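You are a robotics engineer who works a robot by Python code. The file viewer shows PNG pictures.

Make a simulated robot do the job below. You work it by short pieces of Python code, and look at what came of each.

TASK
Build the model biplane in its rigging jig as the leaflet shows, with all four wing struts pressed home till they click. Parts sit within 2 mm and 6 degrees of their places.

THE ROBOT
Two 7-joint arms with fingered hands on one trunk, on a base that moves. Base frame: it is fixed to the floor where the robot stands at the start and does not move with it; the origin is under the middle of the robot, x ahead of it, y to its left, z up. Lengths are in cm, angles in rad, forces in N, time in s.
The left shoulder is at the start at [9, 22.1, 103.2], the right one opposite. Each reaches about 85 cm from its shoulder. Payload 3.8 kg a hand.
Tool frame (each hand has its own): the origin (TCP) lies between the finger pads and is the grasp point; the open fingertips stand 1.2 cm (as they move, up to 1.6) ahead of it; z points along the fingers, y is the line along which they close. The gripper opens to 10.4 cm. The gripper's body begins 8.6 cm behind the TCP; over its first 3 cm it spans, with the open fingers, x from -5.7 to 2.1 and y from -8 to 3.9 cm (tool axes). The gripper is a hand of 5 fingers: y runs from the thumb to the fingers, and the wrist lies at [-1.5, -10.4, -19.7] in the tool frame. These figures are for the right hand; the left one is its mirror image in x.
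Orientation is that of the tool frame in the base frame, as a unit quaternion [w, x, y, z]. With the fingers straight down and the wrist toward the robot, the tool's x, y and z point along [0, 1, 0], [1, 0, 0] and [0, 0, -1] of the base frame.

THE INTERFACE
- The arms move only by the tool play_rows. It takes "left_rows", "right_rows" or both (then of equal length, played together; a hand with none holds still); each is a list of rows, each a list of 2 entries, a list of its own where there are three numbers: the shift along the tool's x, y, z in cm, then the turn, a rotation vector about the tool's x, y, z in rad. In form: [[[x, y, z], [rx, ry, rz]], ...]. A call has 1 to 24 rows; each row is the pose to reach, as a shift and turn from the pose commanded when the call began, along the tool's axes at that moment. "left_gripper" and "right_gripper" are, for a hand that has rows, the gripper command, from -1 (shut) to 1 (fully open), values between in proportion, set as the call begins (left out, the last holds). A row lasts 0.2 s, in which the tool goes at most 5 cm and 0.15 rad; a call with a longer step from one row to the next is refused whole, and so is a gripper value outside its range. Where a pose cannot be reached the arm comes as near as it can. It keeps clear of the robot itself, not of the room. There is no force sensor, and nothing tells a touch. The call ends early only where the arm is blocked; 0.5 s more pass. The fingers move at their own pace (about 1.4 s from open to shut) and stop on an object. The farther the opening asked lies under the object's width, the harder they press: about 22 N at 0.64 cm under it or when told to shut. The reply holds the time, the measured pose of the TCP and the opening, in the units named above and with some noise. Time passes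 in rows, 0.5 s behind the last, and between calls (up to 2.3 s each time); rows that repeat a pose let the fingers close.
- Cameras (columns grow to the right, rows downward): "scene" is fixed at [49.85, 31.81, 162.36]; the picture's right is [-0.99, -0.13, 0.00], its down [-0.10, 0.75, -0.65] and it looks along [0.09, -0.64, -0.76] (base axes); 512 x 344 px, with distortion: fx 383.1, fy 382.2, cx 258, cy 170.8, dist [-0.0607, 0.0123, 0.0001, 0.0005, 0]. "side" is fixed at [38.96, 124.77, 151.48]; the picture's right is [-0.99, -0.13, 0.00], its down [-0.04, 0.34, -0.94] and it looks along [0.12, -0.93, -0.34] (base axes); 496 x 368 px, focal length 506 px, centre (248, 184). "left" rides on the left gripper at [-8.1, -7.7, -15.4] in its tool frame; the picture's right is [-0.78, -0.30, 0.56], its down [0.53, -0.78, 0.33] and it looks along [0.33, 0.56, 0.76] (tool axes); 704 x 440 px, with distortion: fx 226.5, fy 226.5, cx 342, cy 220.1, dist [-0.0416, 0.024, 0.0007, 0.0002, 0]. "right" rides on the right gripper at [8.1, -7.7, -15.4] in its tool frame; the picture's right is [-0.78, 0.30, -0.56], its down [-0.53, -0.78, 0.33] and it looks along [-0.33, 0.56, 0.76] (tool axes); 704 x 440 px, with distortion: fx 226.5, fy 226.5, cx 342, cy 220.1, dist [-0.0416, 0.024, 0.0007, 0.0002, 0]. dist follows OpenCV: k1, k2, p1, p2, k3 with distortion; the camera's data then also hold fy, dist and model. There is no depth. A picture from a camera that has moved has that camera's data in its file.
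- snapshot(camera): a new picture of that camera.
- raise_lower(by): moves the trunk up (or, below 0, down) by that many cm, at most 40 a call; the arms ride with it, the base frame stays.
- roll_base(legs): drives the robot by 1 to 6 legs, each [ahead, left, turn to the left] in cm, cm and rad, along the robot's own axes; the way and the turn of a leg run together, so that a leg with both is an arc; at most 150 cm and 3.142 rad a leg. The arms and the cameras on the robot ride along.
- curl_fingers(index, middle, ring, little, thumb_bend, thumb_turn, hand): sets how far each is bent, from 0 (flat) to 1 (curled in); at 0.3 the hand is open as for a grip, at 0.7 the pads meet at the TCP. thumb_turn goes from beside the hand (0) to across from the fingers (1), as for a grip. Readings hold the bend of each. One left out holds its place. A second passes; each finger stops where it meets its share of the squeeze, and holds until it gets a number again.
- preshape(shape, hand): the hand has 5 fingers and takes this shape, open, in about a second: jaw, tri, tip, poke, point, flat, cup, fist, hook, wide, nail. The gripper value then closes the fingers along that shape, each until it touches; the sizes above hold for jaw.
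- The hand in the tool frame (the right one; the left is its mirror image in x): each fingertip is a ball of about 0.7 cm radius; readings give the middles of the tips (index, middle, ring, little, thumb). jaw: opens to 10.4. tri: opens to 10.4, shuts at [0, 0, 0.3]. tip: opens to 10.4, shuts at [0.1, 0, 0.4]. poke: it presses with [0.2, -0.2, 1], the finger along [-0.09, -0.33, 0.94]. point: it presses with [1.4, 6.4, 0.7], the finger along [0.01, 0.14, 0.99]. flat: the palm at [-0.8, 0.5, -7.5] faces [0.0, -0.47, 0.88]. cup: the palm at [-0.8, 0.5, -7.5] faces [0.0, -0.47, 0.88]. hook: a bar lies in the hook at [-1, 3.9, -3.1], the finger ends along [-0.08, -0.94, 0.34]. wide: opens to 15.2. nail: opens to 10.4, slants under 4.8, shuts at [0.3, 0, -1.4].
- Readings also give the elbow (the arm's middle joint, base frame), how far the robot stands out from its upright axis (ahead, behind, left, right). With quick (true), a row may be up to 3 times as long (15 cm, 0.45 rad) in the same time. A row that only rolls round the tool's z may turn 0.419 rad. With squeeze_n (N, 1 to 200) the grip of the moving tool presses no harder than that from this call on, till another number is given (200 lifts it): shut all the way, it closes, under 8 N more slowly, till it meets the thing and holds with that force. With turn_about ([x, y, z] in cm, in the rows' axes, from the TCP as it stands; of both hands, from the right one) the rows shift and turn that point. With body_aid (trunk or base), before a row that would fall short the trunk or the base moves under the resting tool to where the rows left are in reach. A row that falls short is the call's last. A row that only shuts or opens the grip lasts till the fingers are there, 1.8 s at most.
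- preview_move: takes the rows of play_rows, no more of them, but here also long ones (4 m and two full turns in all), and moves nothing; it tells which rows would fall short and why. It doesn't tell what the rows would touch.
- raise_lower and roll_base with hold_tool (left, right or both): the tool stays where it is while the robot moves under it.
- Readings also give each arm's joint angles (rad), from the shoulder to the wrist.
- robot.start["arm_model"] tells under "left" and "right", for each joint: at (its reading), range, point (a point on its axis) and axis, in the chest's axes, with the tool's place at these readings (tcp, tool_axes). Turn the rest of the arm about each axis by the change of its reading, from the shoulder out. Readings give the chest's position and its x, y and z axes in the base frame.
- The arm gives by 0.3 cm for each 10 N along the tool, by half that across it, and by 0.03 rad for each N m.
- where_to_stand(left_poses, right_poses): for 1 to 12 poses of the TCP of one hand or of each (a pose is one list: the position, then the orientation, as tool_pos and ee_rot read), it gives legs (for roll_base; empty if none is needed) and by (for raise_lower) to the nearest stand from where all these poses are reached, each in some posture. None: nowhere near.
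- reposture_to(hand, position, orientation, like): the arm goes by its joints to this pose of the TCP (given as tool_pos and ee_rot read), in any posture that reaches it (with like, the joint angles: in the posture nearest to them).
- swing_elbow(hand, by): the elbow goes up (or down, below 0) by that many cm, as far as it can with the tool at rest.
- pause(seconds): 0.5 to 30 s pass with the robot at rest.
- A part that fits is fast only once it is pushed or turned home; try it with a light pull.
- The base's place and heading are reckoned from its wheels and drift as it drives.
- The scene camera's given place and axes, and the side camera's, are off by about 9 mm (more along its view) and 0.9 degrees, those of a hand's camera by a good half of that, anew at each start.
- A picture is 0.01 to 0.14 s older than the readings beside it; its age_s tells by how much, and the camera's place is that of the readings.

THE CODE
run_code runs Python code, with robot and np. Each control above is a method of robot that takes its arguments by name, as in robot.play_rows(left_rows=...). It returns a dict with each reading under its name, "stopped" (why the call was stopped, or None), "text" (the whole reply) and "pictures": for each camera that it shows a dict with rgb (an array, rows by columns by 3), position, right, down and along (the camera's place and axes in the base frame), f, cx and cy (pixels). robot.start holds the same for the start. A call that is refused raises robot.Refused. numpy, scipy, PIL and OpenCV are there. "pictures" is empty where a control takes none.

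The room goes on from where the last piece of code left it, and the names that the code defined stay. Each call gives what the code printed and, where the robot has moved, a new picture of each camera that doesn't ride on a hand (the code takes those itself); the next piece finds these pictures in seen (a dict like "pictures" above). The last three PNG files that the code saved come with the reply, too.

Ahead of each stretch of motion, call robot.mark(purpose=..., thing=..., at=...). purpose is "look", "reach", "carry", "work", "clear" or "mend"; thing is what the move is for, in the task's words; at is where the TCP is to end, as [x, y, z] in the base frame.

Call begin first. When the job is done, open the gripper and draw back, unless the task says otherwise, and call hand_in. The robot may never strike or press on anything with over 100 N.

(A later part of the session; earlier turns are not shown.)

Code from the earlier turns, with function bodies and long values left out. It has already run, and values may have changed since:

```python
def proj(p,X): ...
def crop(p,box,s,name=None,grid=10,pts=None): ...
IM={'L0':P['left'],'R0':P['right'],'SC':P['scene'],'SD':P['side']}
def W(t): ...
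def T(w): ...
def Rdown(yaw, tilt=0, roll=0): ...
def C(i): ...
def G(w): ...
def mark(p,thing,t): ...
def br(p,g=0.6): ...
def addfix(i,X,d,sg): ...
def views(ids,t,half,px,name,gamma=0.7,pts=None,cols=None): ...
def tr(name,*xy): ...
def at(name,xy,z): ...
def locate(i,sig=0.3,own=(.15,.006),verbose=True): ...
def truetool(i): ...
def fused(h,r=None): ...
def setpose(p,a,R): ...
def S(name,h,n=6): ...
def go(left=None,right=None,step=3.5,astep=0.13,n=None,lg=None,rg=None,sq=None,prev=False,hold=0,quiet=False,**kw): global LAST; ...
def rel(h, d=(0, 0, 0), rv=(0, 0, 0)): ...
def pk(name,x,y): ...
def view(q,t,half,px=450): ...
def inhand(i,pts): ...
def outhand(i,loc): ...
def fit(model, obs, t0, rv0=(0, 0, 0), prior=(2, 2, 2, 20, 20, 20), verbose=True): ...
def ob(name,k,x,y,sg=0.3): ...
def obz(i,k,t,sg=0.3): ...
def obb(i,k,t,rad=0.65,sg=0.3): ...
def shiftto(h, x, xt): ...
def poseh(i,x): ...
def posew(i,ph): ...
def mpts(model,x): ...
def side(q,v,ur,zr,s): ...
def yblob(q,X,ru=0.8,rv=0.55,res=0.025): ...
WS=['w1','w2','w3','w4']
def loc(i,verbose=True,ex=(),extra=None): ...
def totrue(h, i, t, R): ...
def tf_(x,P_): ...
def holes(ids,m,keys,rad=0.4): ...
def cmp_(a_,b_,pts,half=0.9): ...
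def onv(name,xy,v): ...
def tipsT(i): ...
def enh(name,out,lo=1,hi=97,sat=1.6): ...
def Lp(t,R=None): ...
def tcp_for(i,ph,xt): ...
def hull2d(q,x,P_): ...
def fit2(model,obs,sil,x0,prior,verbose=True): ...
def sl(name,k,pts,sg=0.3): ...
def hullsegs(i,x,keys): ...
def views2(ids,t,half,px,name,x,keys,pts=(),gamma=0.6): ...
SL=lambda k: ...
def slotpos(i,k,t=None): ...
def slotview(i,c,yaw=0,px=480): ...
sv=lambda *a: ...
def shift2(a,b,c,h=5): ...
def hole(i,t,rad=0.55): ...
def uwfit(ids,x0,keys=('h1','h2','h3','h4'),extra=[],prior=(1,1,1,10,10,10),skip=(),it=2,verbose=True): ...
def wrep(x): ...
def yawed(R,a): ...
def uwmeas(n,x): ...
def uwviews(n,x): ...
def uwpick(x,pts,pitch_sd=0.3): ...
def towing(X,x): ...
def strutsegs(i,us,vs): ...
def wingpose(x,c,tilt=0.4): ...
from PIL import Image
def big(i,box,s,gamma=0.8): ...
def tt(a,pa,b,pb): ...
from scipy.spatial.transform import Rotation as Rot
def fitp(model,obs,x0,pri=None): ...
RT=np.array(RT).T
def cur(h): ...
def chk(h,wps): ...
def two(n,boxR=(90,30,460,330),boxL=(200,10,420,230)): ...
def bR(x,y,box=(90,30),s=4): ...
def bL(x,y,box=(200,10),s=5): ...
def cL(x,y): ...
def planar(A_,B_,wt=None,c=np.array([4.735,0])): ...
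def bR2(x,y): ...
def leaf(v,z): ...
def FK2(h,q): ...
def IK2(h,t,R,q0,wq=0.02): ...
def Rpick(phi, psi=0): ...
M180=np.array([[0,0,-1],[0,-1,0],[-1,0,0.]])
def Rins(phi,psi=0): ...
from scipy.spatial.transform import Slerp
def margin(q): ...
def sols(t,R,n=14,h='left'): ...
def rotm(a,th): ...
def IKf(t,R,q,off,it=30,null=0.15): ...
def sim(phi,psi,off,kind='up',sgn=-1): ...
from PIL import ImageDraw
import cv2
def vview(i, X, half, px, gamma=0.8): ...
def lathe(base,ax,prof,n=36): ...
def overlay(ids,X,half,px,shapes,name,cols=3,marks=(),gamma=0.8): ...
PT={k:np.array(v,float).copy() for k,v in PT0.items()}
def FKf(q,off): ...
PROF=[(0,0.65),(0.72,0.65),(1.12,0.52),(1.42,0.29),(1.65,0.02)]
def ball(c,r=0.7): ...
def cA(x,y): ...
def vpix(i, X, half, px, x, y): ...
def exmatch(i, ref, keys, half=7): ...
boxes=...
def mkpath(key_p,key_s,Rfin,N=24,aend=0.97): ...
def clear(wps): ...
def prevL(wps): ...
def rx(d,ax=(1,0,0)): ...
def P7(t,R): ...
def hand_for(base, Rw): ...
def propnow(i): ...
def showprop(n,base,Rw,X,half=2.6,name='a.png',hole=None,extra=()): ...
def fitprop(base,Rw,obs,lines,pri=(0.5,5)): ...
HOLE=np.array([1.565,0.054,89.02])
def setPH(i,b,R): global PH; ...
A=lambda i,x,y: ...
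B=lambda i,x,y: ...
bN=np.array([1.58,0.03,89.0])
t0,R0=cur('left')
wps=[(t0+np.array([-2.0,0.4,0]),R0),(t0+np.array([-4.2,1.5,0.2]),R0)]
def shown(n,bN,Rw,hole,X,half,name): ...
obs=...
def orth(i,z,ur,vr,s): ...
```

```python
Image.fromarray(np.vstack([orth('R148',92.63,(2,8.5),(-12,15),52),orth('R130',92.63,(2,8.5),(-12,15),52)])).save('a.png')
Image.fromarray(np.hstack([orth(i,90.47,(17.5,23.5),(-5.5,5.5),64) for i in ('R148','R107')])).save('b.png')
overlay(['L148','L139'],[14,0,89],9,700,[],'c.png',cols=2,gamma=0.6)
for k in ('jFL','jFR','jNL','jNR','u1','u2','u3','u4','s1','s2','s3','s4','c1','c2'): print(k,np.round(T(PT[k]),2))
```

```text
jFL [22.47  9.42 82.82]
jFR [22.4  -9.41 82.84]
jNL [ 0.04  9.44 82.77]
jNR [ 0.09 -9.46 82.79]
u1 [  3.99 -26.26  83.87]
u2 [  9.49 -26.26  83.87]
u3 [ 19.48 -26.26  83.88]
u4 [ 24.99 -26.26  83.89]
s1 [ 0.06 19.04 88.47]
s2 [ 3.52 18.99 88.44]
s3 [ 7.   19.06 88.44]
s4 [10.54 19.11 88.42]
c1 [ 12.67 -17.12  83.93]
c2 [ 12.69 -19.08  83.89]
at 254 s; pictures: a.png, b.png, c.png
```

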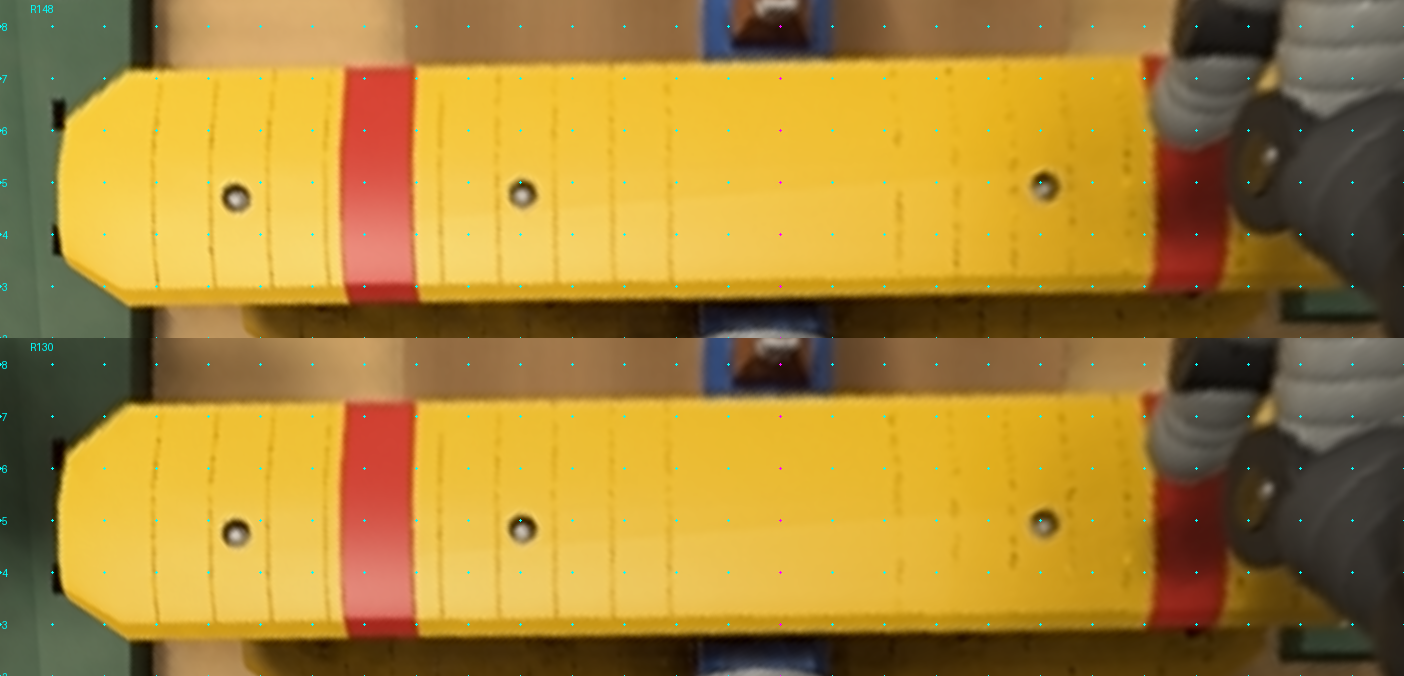

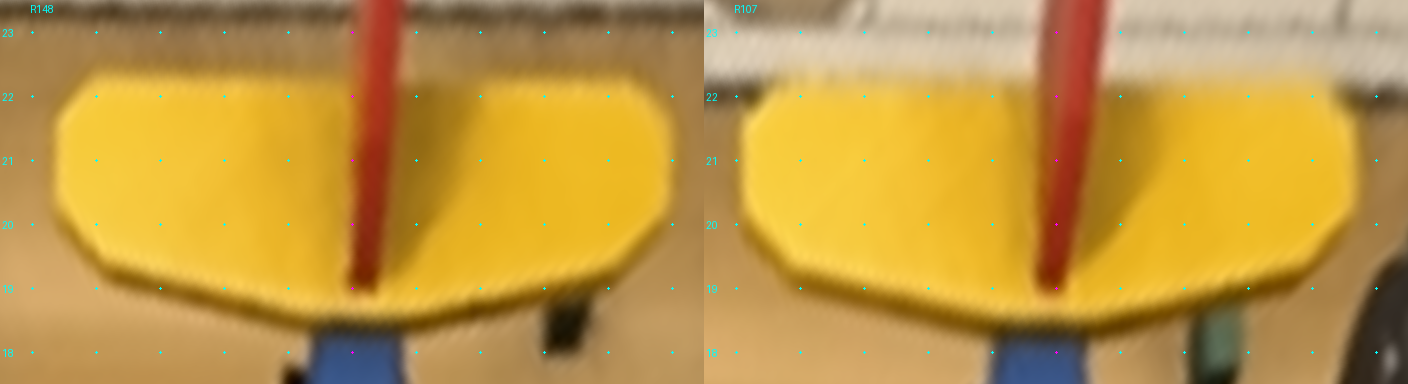

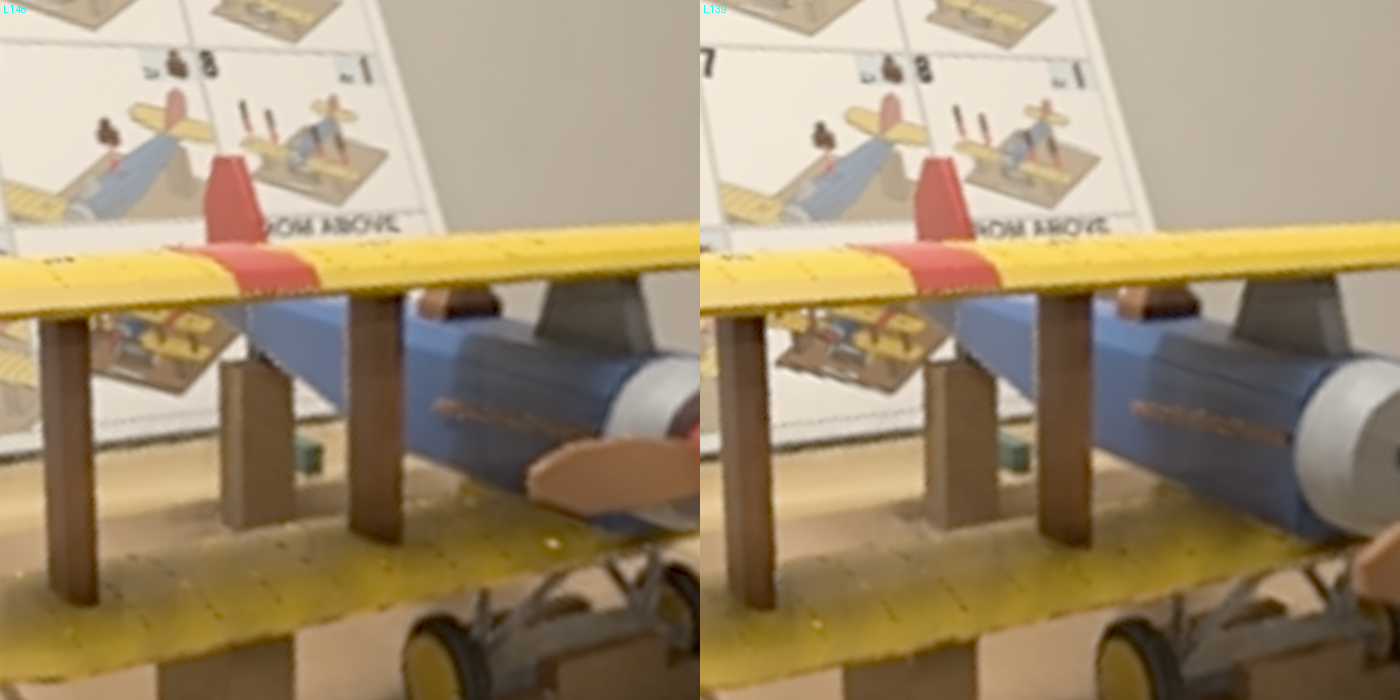

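```python
ft=np.array([0.24,0.08,0.27])
Rn=Rdown(0,35,0); print(np.round(Rn,2))
tipT=np.array([8.75,-10.3,87.1])
wps=[(np.array([10.3,-9.8,96.0]),Rdown(0,24,0)),(np.array([10.0,-10.5,90.5]),Rn),(tipT-Rn@ft,Rn)]
hpR=[(8.1,-7.7,-15.4,3.5),(0.24,0.08,0.27,0.7),(0.5,1,-1.5,0.85),(0.8,2.5,-3.5,1.0),(-0.9,-0.4,-4.66,0.8),(-0.9,0.8,-3.2,0.9),(-2.5,0.6,-3.8,0.9),(-3.8,0.3,-4.6,0.9),(0.6,-0.3,-4.06,0.8),(0.8,-2,-4.2,1.1),(0.5,-4,-6,1.5),(0,-3.7,-9,1.9),(-1.5,-5,-13,4.5),(-1.5,-8,-15.2,4.5)]
boxes2=dict(boxes); boxes2['uw']=((2.8,-14.1,91.9),(7.7,14,92.8)); boxes2['lw']=((3,-12.6,86.8),(7.68,12.6,87.5)); boxes2['s4']=((4.2,-10.9,87),(5.7,-10.2,92)); boxes2['sup']=((3,-8.4,82),(7.5,-7,86.9)); boxes2['prop']=((-0.2,-4.3,88.2),(1.6,4.3,89.8))
def clearR(wps,N=8):
    worst={}; seq=[cur('right')]+list(wps)
    for j in range(len(wps)):
        sl_=Slerp([0,1],Rot.from_matrix([seq[j][1],seq[j+1][1]]))
        for s in np.linspace(0,1,N+1)[1:]:
            t=seq[j][0]*(1-s)+seq[j+1][0]*s; R=sl_([s]).as_matrix()[0]
            for k,p in enumerate(hpR):
                X=t+R@np.array(p[:3])
                for b,(lo,hi) in boxes2.items():
                    d=np.linalg.norm(np.maximum(0,np.maximum(np.array(lo)-X,X-np.array(hi))))-p[3]
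                    if d<worst.get(b,(99,))[0]: worst[b]=(round(float(d),1),round(j+s,2),k)
    return {b:w for b,w in worst.items() if w[0]<4}
print(clearR(wps))
go(right=wps,step=2.0,astep=0.12,prev=True)
crop(IM['L148'],(330,200,440,330),9,'a.png')
for X in [(4.3,-12.5,87.2),(3.5,-13,92.3),(3.3,11.3,87.2),(3,12.8,92.3),(21,0,93.7),(1.6,0,90)]:
    p0=np.ravel(proj(C('L148'),W(np.array(X,float)))); print(X,np.round(p0),[np.round((np.ravel(proj(C('L148'),W(np.array(X)+0.1*e)))-p0),2).tolist() for e in np.eye(3)])
```

```text
[[ 0.    0.82 -0.57]
 [ 1.    0.    0.  ]
 [ 0.   -0.57 -0.82]]
{'uw': (0.7, np.float64(3.0), 10), 'lw': (0.4, np.float64(3.0), 1), 'jig': (3.6, np.float64(3.0), 1), 's4': (2.3, np.float64(3.0), 1), 'sup': (1.6, np.float64(3.0), 1)}
11 every row is in reach
(4.3, -12.5, 87.2) [336. 288.] [[0.58, -0.03], [0.33, -0.19], [0.12, 0.68]]
(3.5, -13, 92.3) [335. 327.] [[0.63, -0.1], [0.36, -0.12], [0.13, 0.79]]
(3.3, 11.3, 87.2) [487. 193.] [[0.68, 0.25], [1.34, -0.82], [0.69, 1.13]]
(3, 12.8, 92.3) [556. 250.] [[0.6, 0.07], [2.18, -0.73], [1.18, 1.69]]
(21, 0, 93.7) [495. 303.] [[0.35, -0.07], [0.73, -0.18], [0.37, 0.76]]
(1.6, 0, 90) [380. 281.] [[0.78, -0.04], [0.66, -0.32], [0.28, 1.03]]
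at 254 s; pictures: scene, side, a.png
```

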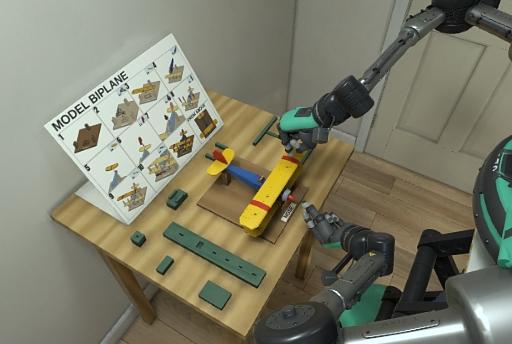

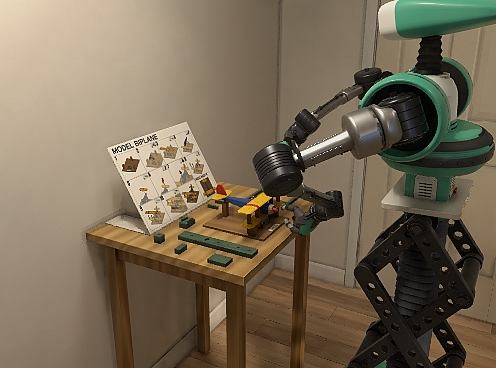

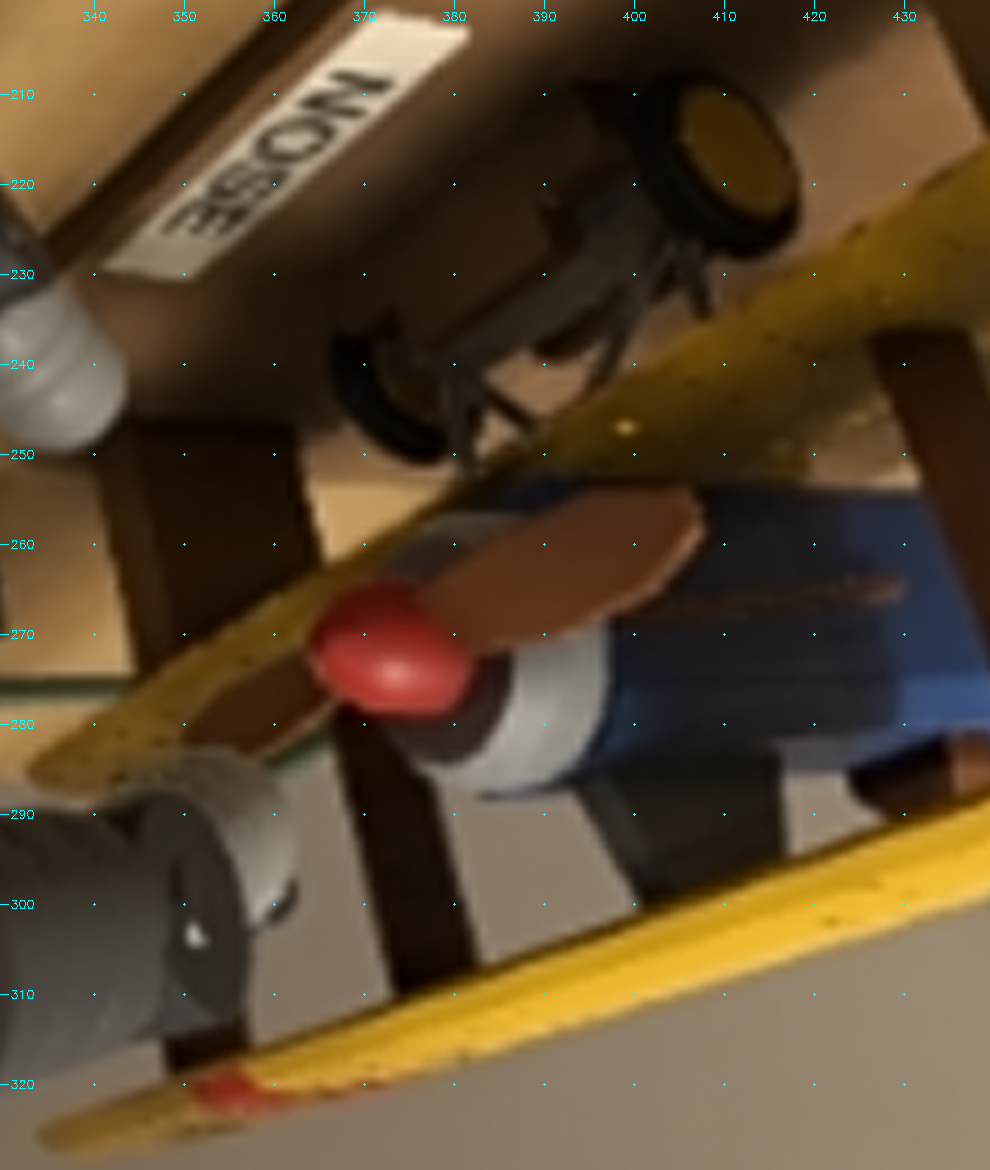

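```python
Rn=Rdown(0,47,0)
wps=[(np.array([10.3,-9.8,96.0]),Rdown(0,30,0)),(np.array([10.2,-10.5,90.5]),Rn),(tipT-Rn@ft,Rn)]
print(clearR(wps), clearR(wps+[(wps[-1][0]+[-0.7,0,0],Rn)]))
wc=[totrue('right','R148',t,R) for t,R in wps]
chk('right',wc)
go(right=wc,step=2.0,astep=0.12,prev=True)
cl=clearR(wps+[(wps[-1][0]+[-0.7,0,0],Rn)])
if cl['uw'][0]>1.0:
    mark('mend','lower wing: square it in the jig',wc[-1][0])
    go(right=wc,step=2.0,astep=0.12,hold=1)
    S('L149','left',n=10);S('R149','right',n=8)
    loc('L149',ex=WS);loc('R149',ex=WS)
    print(tipsT('R149')[0])
    Image.fromarray(big('R149',(0,0,704,440),2)).save('b.png')
    for nm,px in [('lowtip',(337,284)),('uptip',(338,325)),('strut3',(375,298)),('cowl',(388,280)),('lefttip',(487,193))]: print(nm,shift2('L148','L149',px,5))
```

```text
{'uw': (1.7, np.float64(1.62), 1), 'lw': (0.4, np.float64(3.0), 1), 'jig': (3.6, np.float64(3.0), 1), 's4': (2.3, np.float64(3.0), 1), 'sup': (1.6, np.float64(3.0), 1)} {'uw': (1.1, np.float64(4.0), 9), 'lw': (-0.3, np.float64(4.0), 1), 'jig': (3.6, np.float64(4.0), 1), 's4': (1.7, np.float64(4.0), 1), 'sup': (1.3, np.float64(4.0), 1)}
  d [ 5.93 -3.97 -1.23] rot(T) deg [ 0.1 29.8 -0.1]
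  d [ 5.83 -4.67 -6.73] rot(T) deg [ 0.1 46.8 -0.1]
  d [ 4.52 -4.71 -9.89] rot(T) deg [ 0.1 46.8 -0.1]
11 every row is in reach
right T [  9.002 -10.491  87.214] ypr [ 0.29 46.69  0.35] err [ 0.254  0.018 -0.081] [ 0.18 -0.48  0.19] w 0.0 q [ 1.32  0.2  -1.67  0.7   1.59 -1.4   0.49]
L149 n 15 rms 0.09 {} own [ 0.093  0.018  0.044  0.001  0.001 -0.001] tool [-3.55   1.568 88.901] [-105.163   80.83    99.543] minus given [ 0.086 -0.013  0.033]
    ['n0']
R149 too few 0
    []
[  8.86  -10.25   86.971]
lowtip (np.float64(-0.2), np.float64(0.0), 0.953)
uptip (np.float64(0.1), np.float64(-1.1), 0.477)
strut3 (np.float64(-1.0), np.float64(-3.0), 0.986)
cowl (np.float64(-0.3), np.float64(0.1), 0.996)
lefttip (np.float64(0.2), np.float64(0.0), 0.99)
at 257 s; pictures: scene, side, b.png
```

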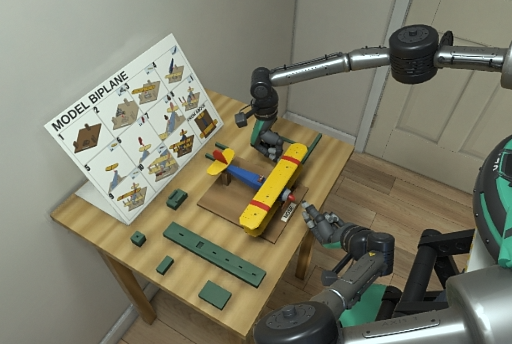

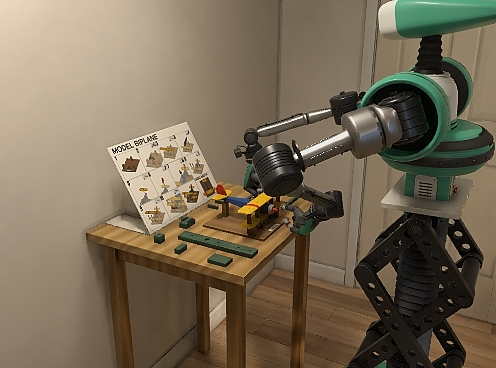

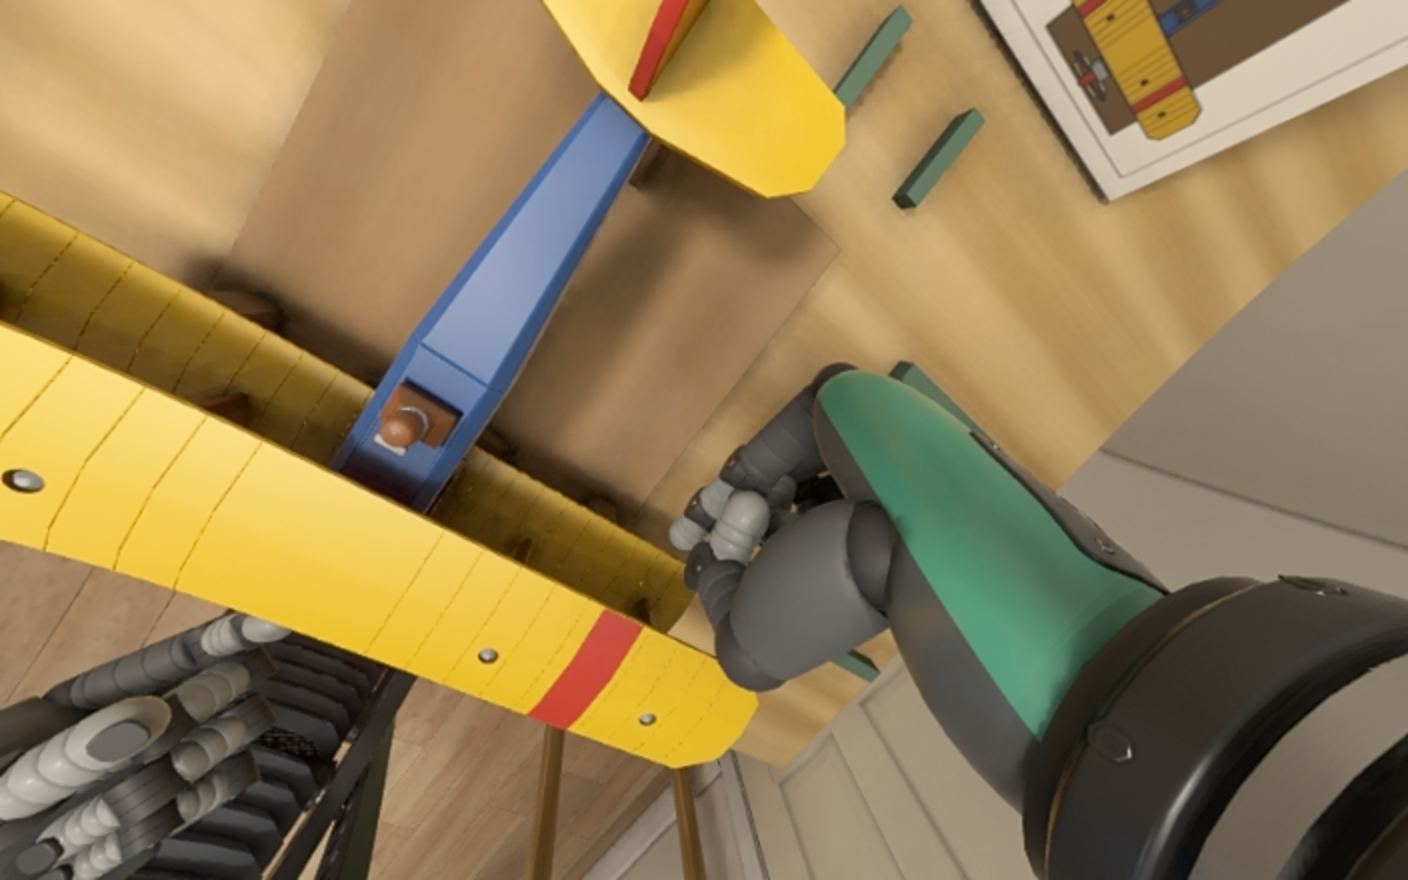

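```python
crop(IM['R149'],(395,90,435,135),16,'c.png',grid=5)
tp_=tipsT('R149')
overlay(['R149','L149'],[8.2,-10.3,87.0],2.5,700,[ball(tp_[0],0.62)],'a.png',cols=2,marks=[(7.62,-9,87.02),(7.64,-10.3,87.02),(7.66,-11.26,87.02)])
Image.fromarray(orth('R149',87.02,(5.5,11),(-13,9),62)).save('b.png')
print(np.ravel(proj(C('R149'),PT['jFR'])),np.ravel(proj(C('R149'),PT['lBR'])))
```

```text
[418.195 124.459] [552.753 100.2  ]
at 257 s; pictures: c.png, a.png, b.png
```

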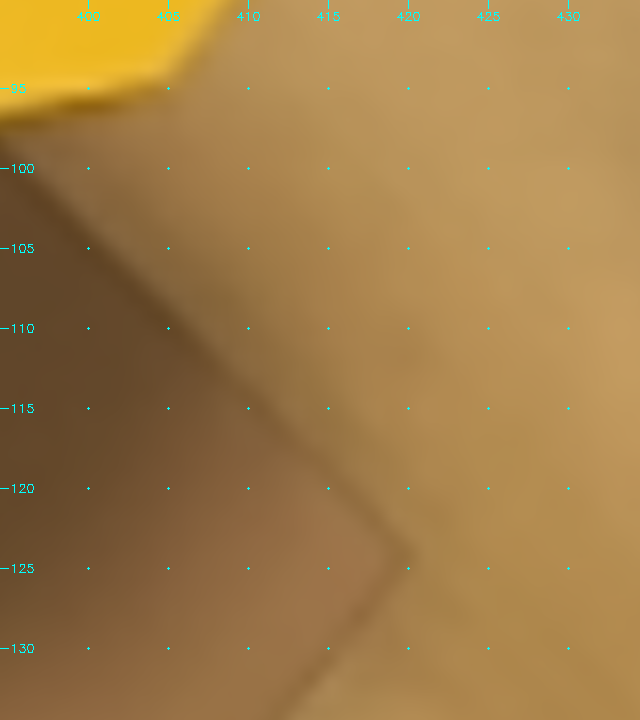

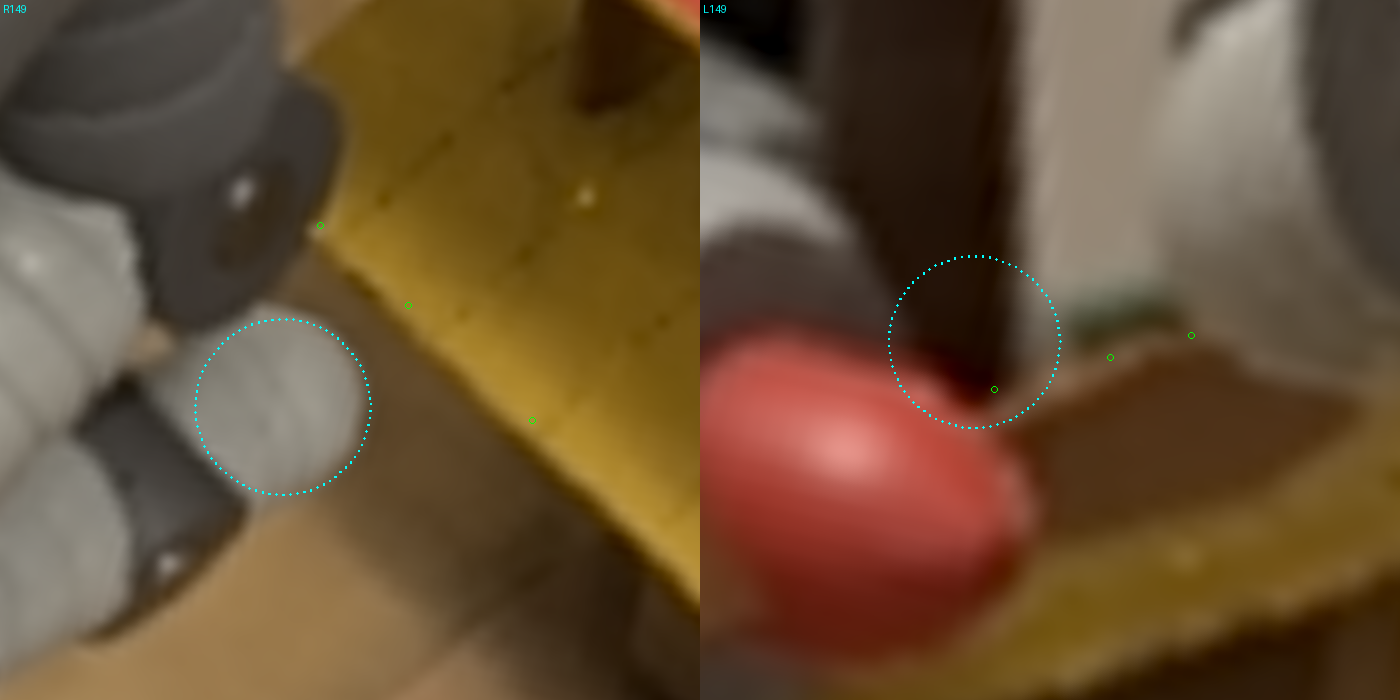

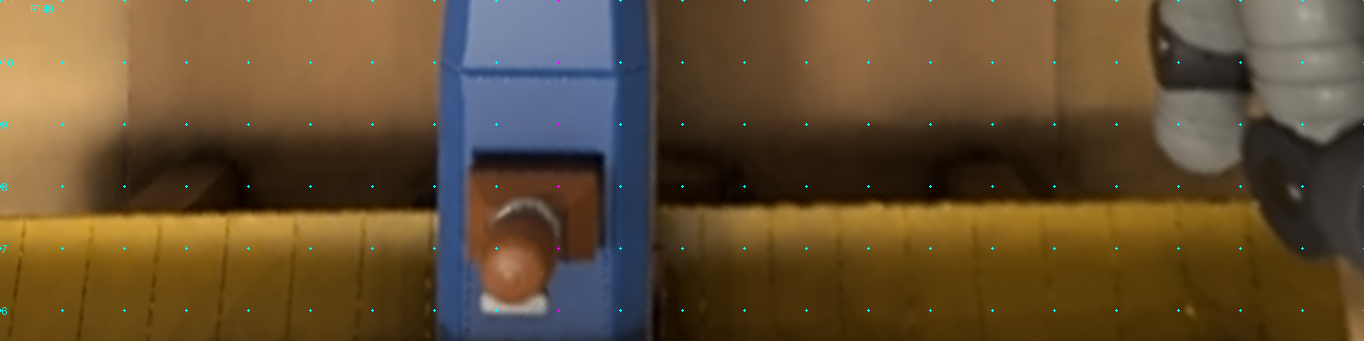

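```python
t0,R0=cur('right')
go(right=[(t0+np.array([-0.6,0,0.08]),R0)],n=4,hold=1)
S('L150','left',n=10);S('R150','right',n=8)
loc('L150',ex=WS)
def Lshift(a,b):
    for nm,px in [('lowtip',(337,284)),('uptip',(338,325)),('stripeR',(355,321)),('cowl',(388,280)),('lefttip',(487,193)),('strut2',(433,237)),('fin',(495,303)),('NOSE',(363,217))]: print(nm,shift2(a,b,px,5))
Lshift('L149','L150')
Image.fromarray(np.vstack([orth(i,87.02,(5.5,11),(-13,9),62) for i in ('R149','R150')])).save('b.png')
Image.fromarray(np.hstack([big(i,(325,260,405,335),8) for i in ('L149','L150')])).save('a.png')
```

```text
right T [  8.448 -10.638  87.393] ypr [ 0.09 46.64  0.19] err [ 0.301 -0.129  0.018] [ 0.06 -0.53  0.12] w 0.0 q [ 1.32  0.24 -1.67  0.77  1.58 -1.4   0.53]
L150 n 15 rms 0.10 {} own [ 0.079  0.016  0.03   0.002  0.    -0.001] tool [-3.563  1.576 88.911] [-105.146   80.815   99.561] minus given [ 0.075 -0.005  0.039]
    ['n0']
lowtip (np.float64(0.0), np.float64(0.0), 0.996)
uptip (np.float64(0.0), np.float64(0.0), 0.999)
stripeR (np.float64(0.0), np.float64(0.0), 0.998)
cowl (np.float64(0.0), np.float64(0.0), 1.0)
lefttip (np.float64(-0.1), np.float64(0.0), 0.998)
strut2 (np.float64(0.0), np.float64(0.0), 0.999)
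fin (np.float64(0.0), np.float64(0.0), 1.0)
NOSE (np.float64(0.0), np.float64(0.0), 0.999)
at 258 s; pictures: scene, side, b.png, a.png
```

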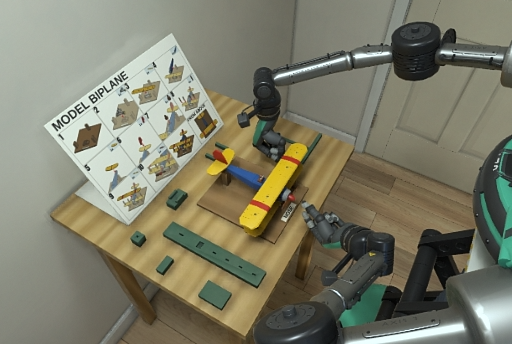

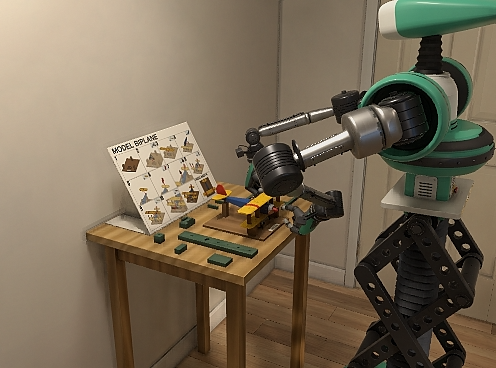

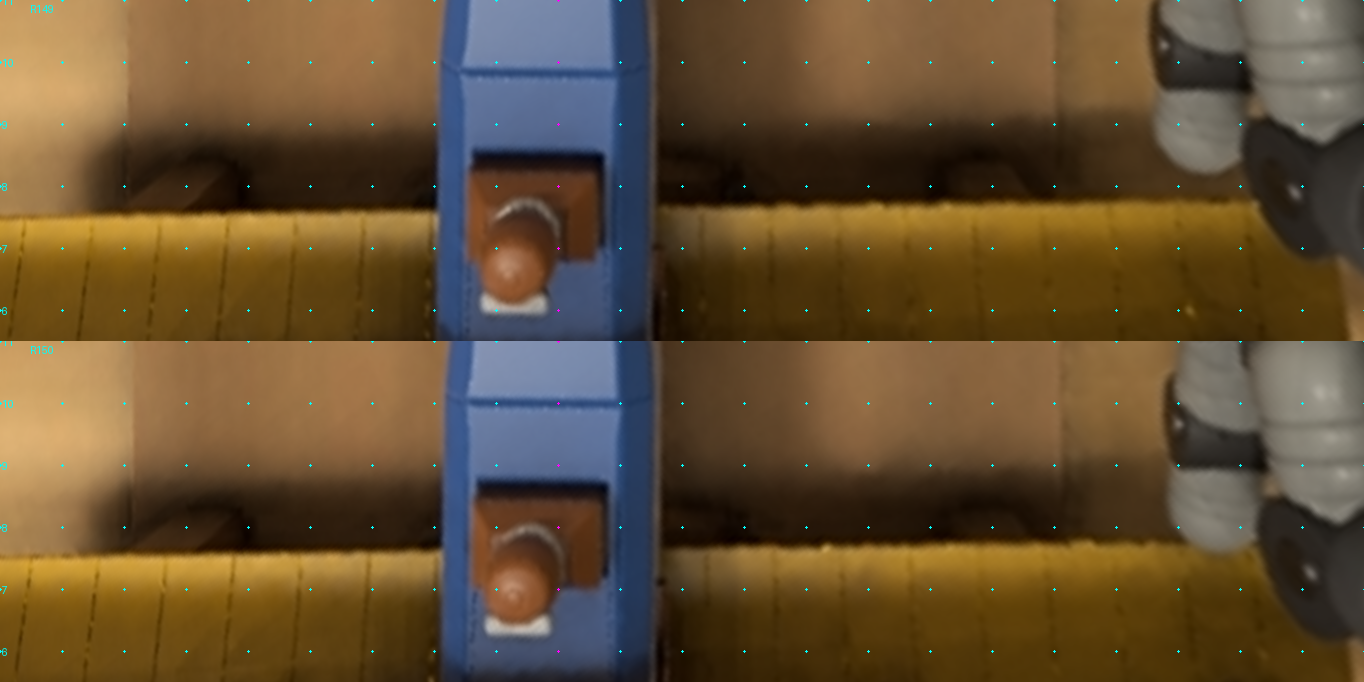

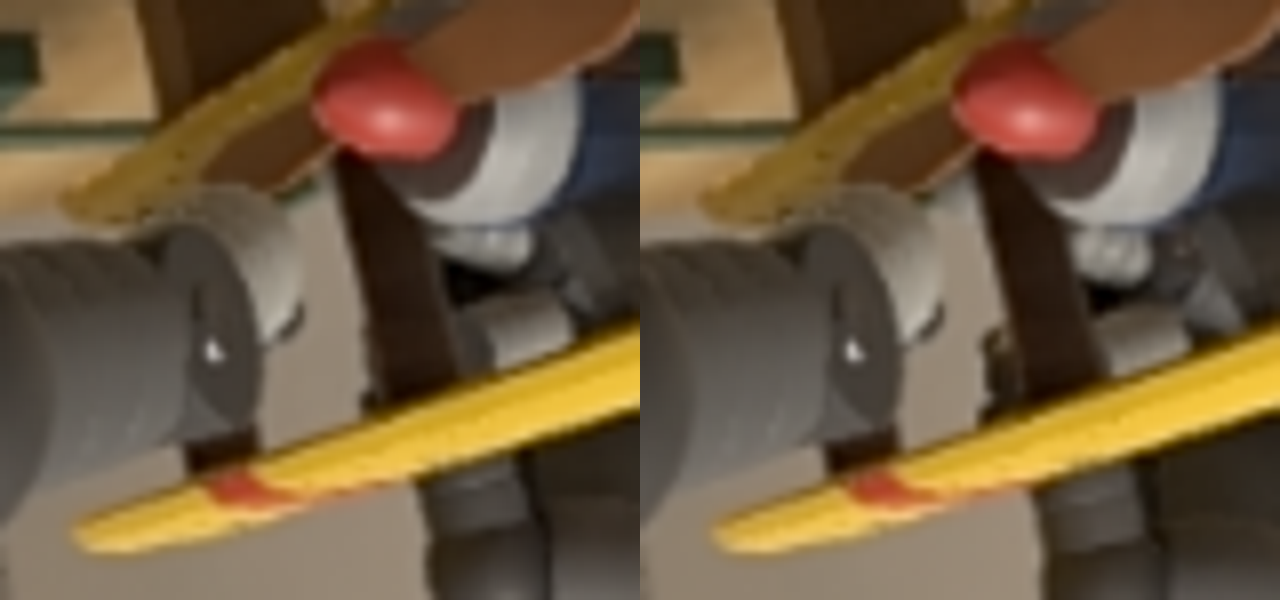

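```python
t0,R0=cur('right')
go(right=[(t0+np.array([-0.25,0.05,-0.12]),R0)],n=2,hold=1)
S('L151','left',n=10);S('R151','right',n=8)
Lshift('L149','L151')
Image.fromarray(np.vstack([orth(i,87.02,(5.5,11),(-13,9),62) for i in ('R150','R151')])).save('b.png')
```

```text
right T [  8.014 -10.582  87.241] ypr [ 0.05 46.68  0.18] err [ 0.116 -0.123 -0.014] [ 0.06 -0.49  0.09] w 0.0 q [ 1.32  0.26 -1.67  0.8   1.58 -1.4   0.54]
lowtip (np.float64(-1.9), np.float64(0.0), 0.973)
uptip (np.float64(-2.2), np.float64(0.3), 0.987)
stripeR (np.float64(-1.5), np.float64(0.2), 0.991)
cowl (np.float64(-0.2), np.float64(0.7), 0.984)
lefttip (np.float64(1.3), np.float64(0.3), 0.929)
strut2 (np.float64(0.4), np.float64(0.0), 0.983)
fin (np.float64(-0.1), np.float64(0.0), 0.997)
NOSE (np.float64(0.0), np.float64(0.0), 0.997)
at 259 s; pictures: scene, side, b.png
```

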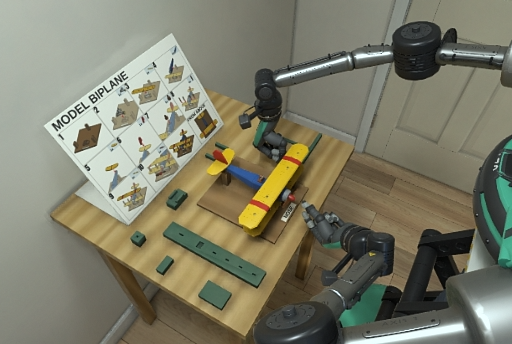

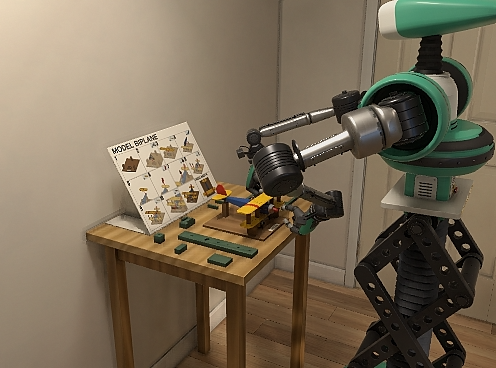

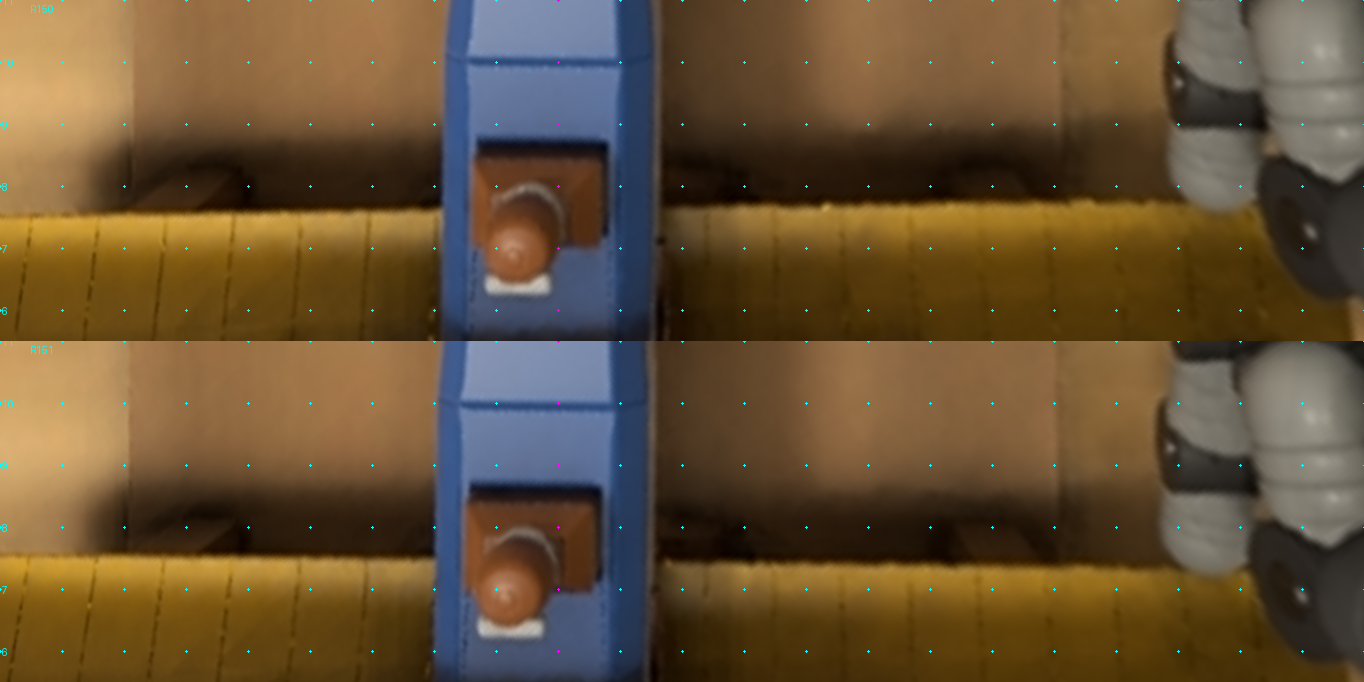

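```python
t0,R0=cur('right')
Rt_=Rdown(0,8,0)
tipT=np.array([20.85,-6.05,90.32])
off=np.array([-0.2,0.0,0.03])
wps=[(t0+np.array([1.6,0,0.5]),R0),(np.array([15,-10,91.5]),Rdown(0,27,0)),(np.array([20.3,-7.6,91.6]),Rt_),(tipT-Rt_@ft+off,Rt_)]
boxes2['fin']=((18.8,-0.5,90),(23,0.2,93.8)); boxes2['tp']=((18.5,-5.0,90.1),(22.4,4.7,90.5))
print(clearR(wps))
go(right=wps,step=2.0,astep=0.12,prev=True)
mark('mend','tailplane: centre the tail in the jig',wps[-1][0])
go(right=wps,step=2.0,astep=0.12,hold=1)
S('L152','left',n=10);S('R152','right',n=8)
loc('L152',ex=WS);loc('R152',ex=WS)
Lshift('L149','L152')
tp_=tipsT('R152'); print(tp_[0])
Image.fromarray(orth('R152',90.47,(17.5,23.5),(-8,5.5),100)).save('b.png')
overlay(['R152','L152'],[20.85,-5.4,90.3],2.5,700,[ball(tp_[0],0.62)],'a.png',cols=2)
```

```text
{'uw': (1.0, np.float64(0.12), 9), 'lw': (-0.4, np.float64(0.12), 1), 'fus': (3.2, np.float64(4.0), 3), 'jig': (3.5, np.float64(0.12), 1), 's4': (1.6, np.float64(0.12), 1), 'sup': (1.2, np.float64(0.12), 1), 'tp': (0.3, np.float64(4.0), 1)}
10 every row is in reach
right T [20.756 -6.244 90.695] ypr [0.25 7.91 0.01] err [0.147 0.046 0.067] [ 0.01 -0.09  0.24] w 0.0 q [ 1.45  0.27 -1.82  1.01  1.16 -0.91  0.95]
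L152 n 14 rms 0.09 {} own [ 0.111  0.037  0.049  0.001  0.001 -0.001] tool [-3.557  1.636 88.91 ] [-105.296   80.818   99.406] minus given [ 0.111 -0.014  0.051]
    ['n0']
R152 n 12 rms 0.06 {} own [-0.037 -0.006 -0.016 -0.     0.001 -0.001] tool [20.736 -6.186 90.681] [0.252 7.919 0.083] minus given [-0.02   0.057 -0.015]
    []
lowtip (np.float64(-2.1), np.float64(0.1), 0.947)
uptip (np.float64(-2.5), np.float64(0.4), 0.982)
stripeR (np.float64(-1.8), np.float64(0.3), 0.993)
cowl (np.float64(-0.7), np.float64(1.0), 0.983)
lefttip (np.float64(1.8), np.float64(0.3), 0.919)
strut2 (np.float64(0.0), np.float64(0.3), 0.985)
fin (np.float64(-0.6), np.float64(0.1), 0.994)
NOSE (np.float64(-0.3), np.float64(0.2), 0.977)
[20.777 -5.946 90.403]
at 261 s; pictures: scene, side, b.png, a.png
```

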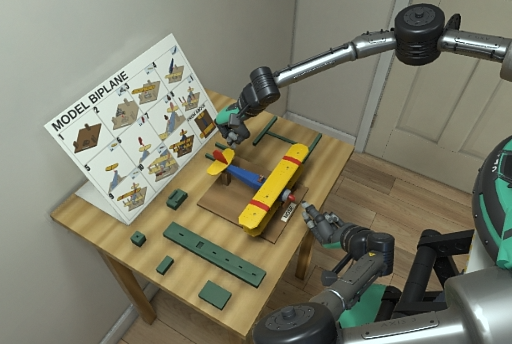

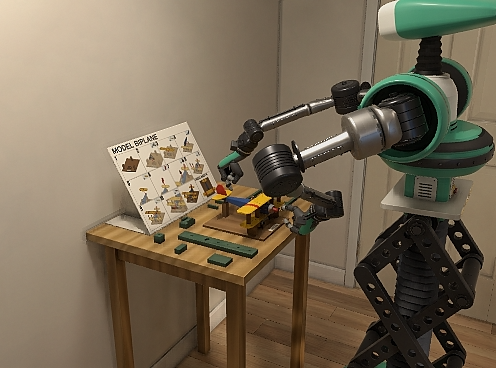

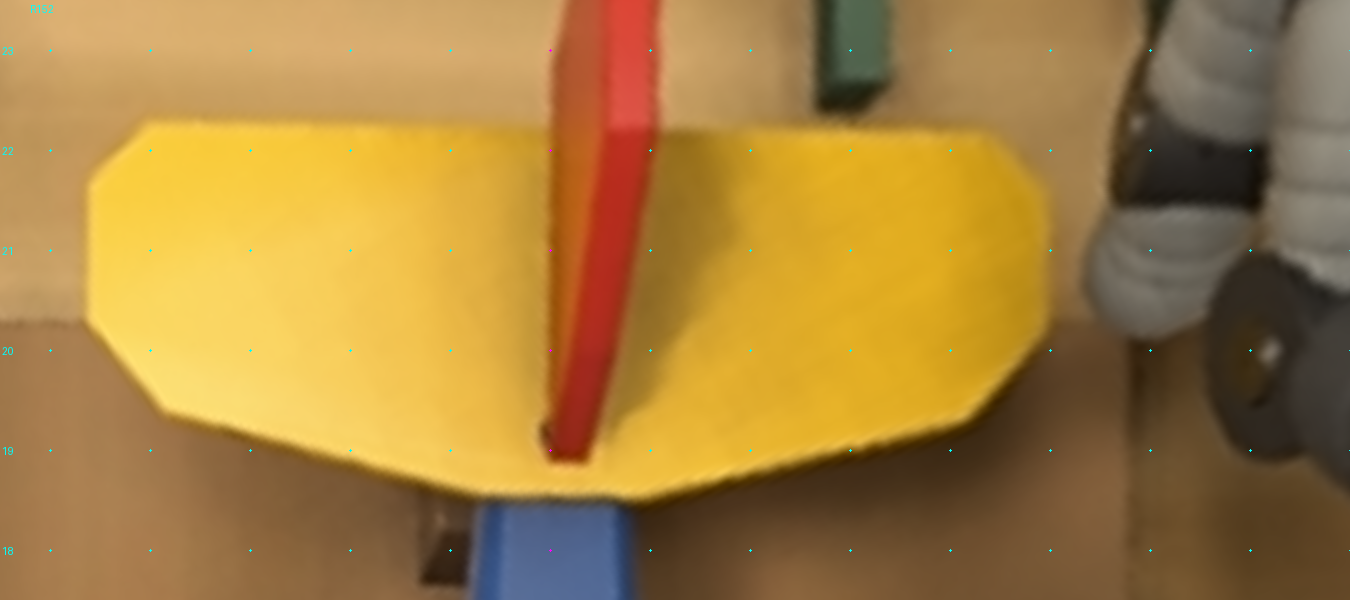

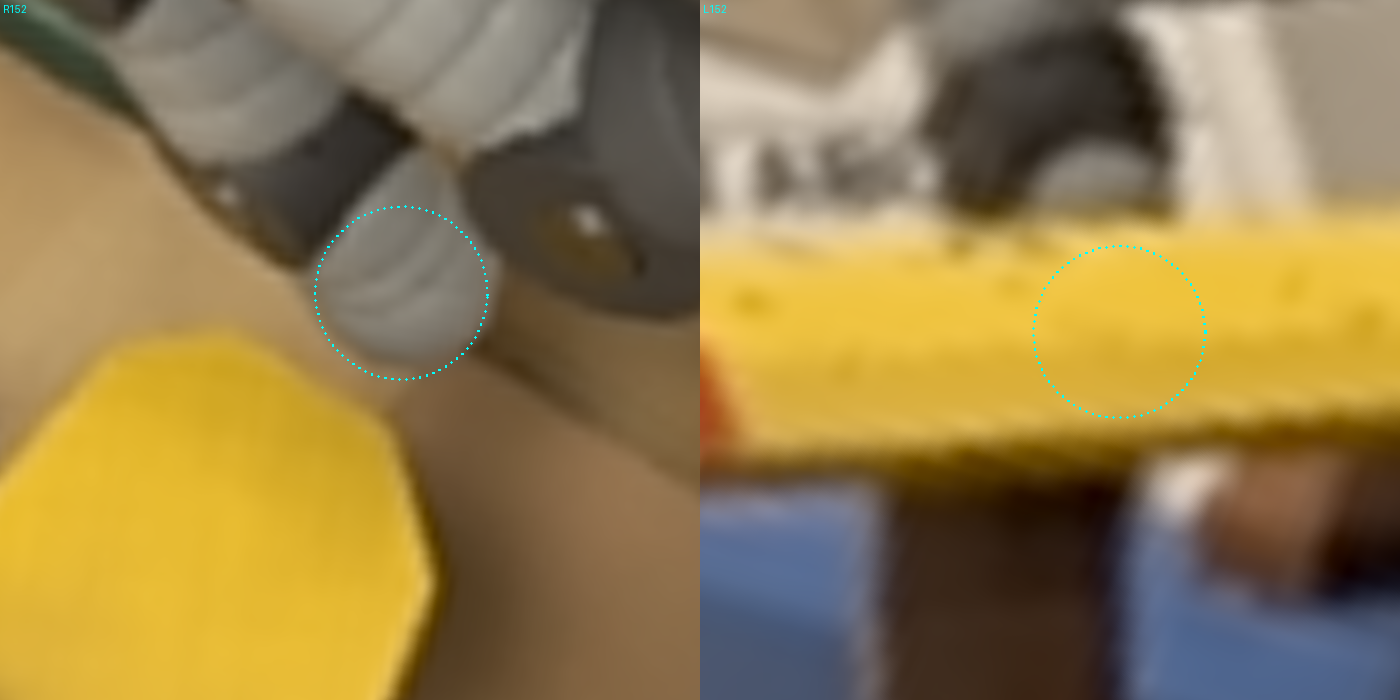

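```python
t0,R0=cur('right')
go(right=[(t0+np.array([0.03,0.53,-0.08]),R0)],n=4,hold=1)
S('L153','left',n=10);S('R153','right',n=8)
loc('L153',ex=WS);loc('R153',ex=WS)
Lshift('L152','L153')
print(tipsT('R153')[0])
Image.fromarray(orth('R153',90.47,(17.5,23.5),(-8,5.5),100)).save('b.png')
Image.fromarray(np.hstack([big(i,(355,245,425,305),10) for i in ('L148','L153')])).save('a.png')
```

```text
right T [20.716 -5.874 90.614] ypr [0.16 7.87 0.  ] err [ 0.077 -0.114  0.066] [ 0.   -0.13  0.15] w 0.0 q [ 1.45  0.26 -1.81  1.    1.16 -0.91  0.95]
L153 n 15 rms 0.11 {} own [ 0.106  0.024  0.054  0.001  0.001 -0.001] tool [-3.572  1.599 88.905] [-105.238   80.839   99.486] minus given [ 0.106 -0.013  0.032]
    ['n0', 'n1']
R153 n 12 rms 0.09 {} own [-0.056 -0.055 -0.023 -0.001  0.002  0.001] tool [20.729 -5.757 90.598] [0.248 7.915 0.103] minus given [ 0.013  0.117 -0.016]
    []
lowtip (np.float64(0.3), np.float64(0.0), 0.967)
uptip (np.float64(0.3), np.float64(-0.1), 0.996)
stripeR (np.float64(0.3), np.float64(-0.1), 0.997)
cowl (np.float64(0.4), np.float64(-0.1), 0.994)
lefttip (np.float64(-0.1), np.float64(-0.1), 0.982)
strut2 (np.float64(0.5), np.float64(-0.2), 0.991)
fin (np.float64(0.7), np.float64(-0.1), 0.993)
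NOSE (np.float64(0.3), np.float64(-0.2), 0.975)
[20.77  -5.517 90.32 ]
at 262 s; pictures: scene, side, b.png, a.png
```

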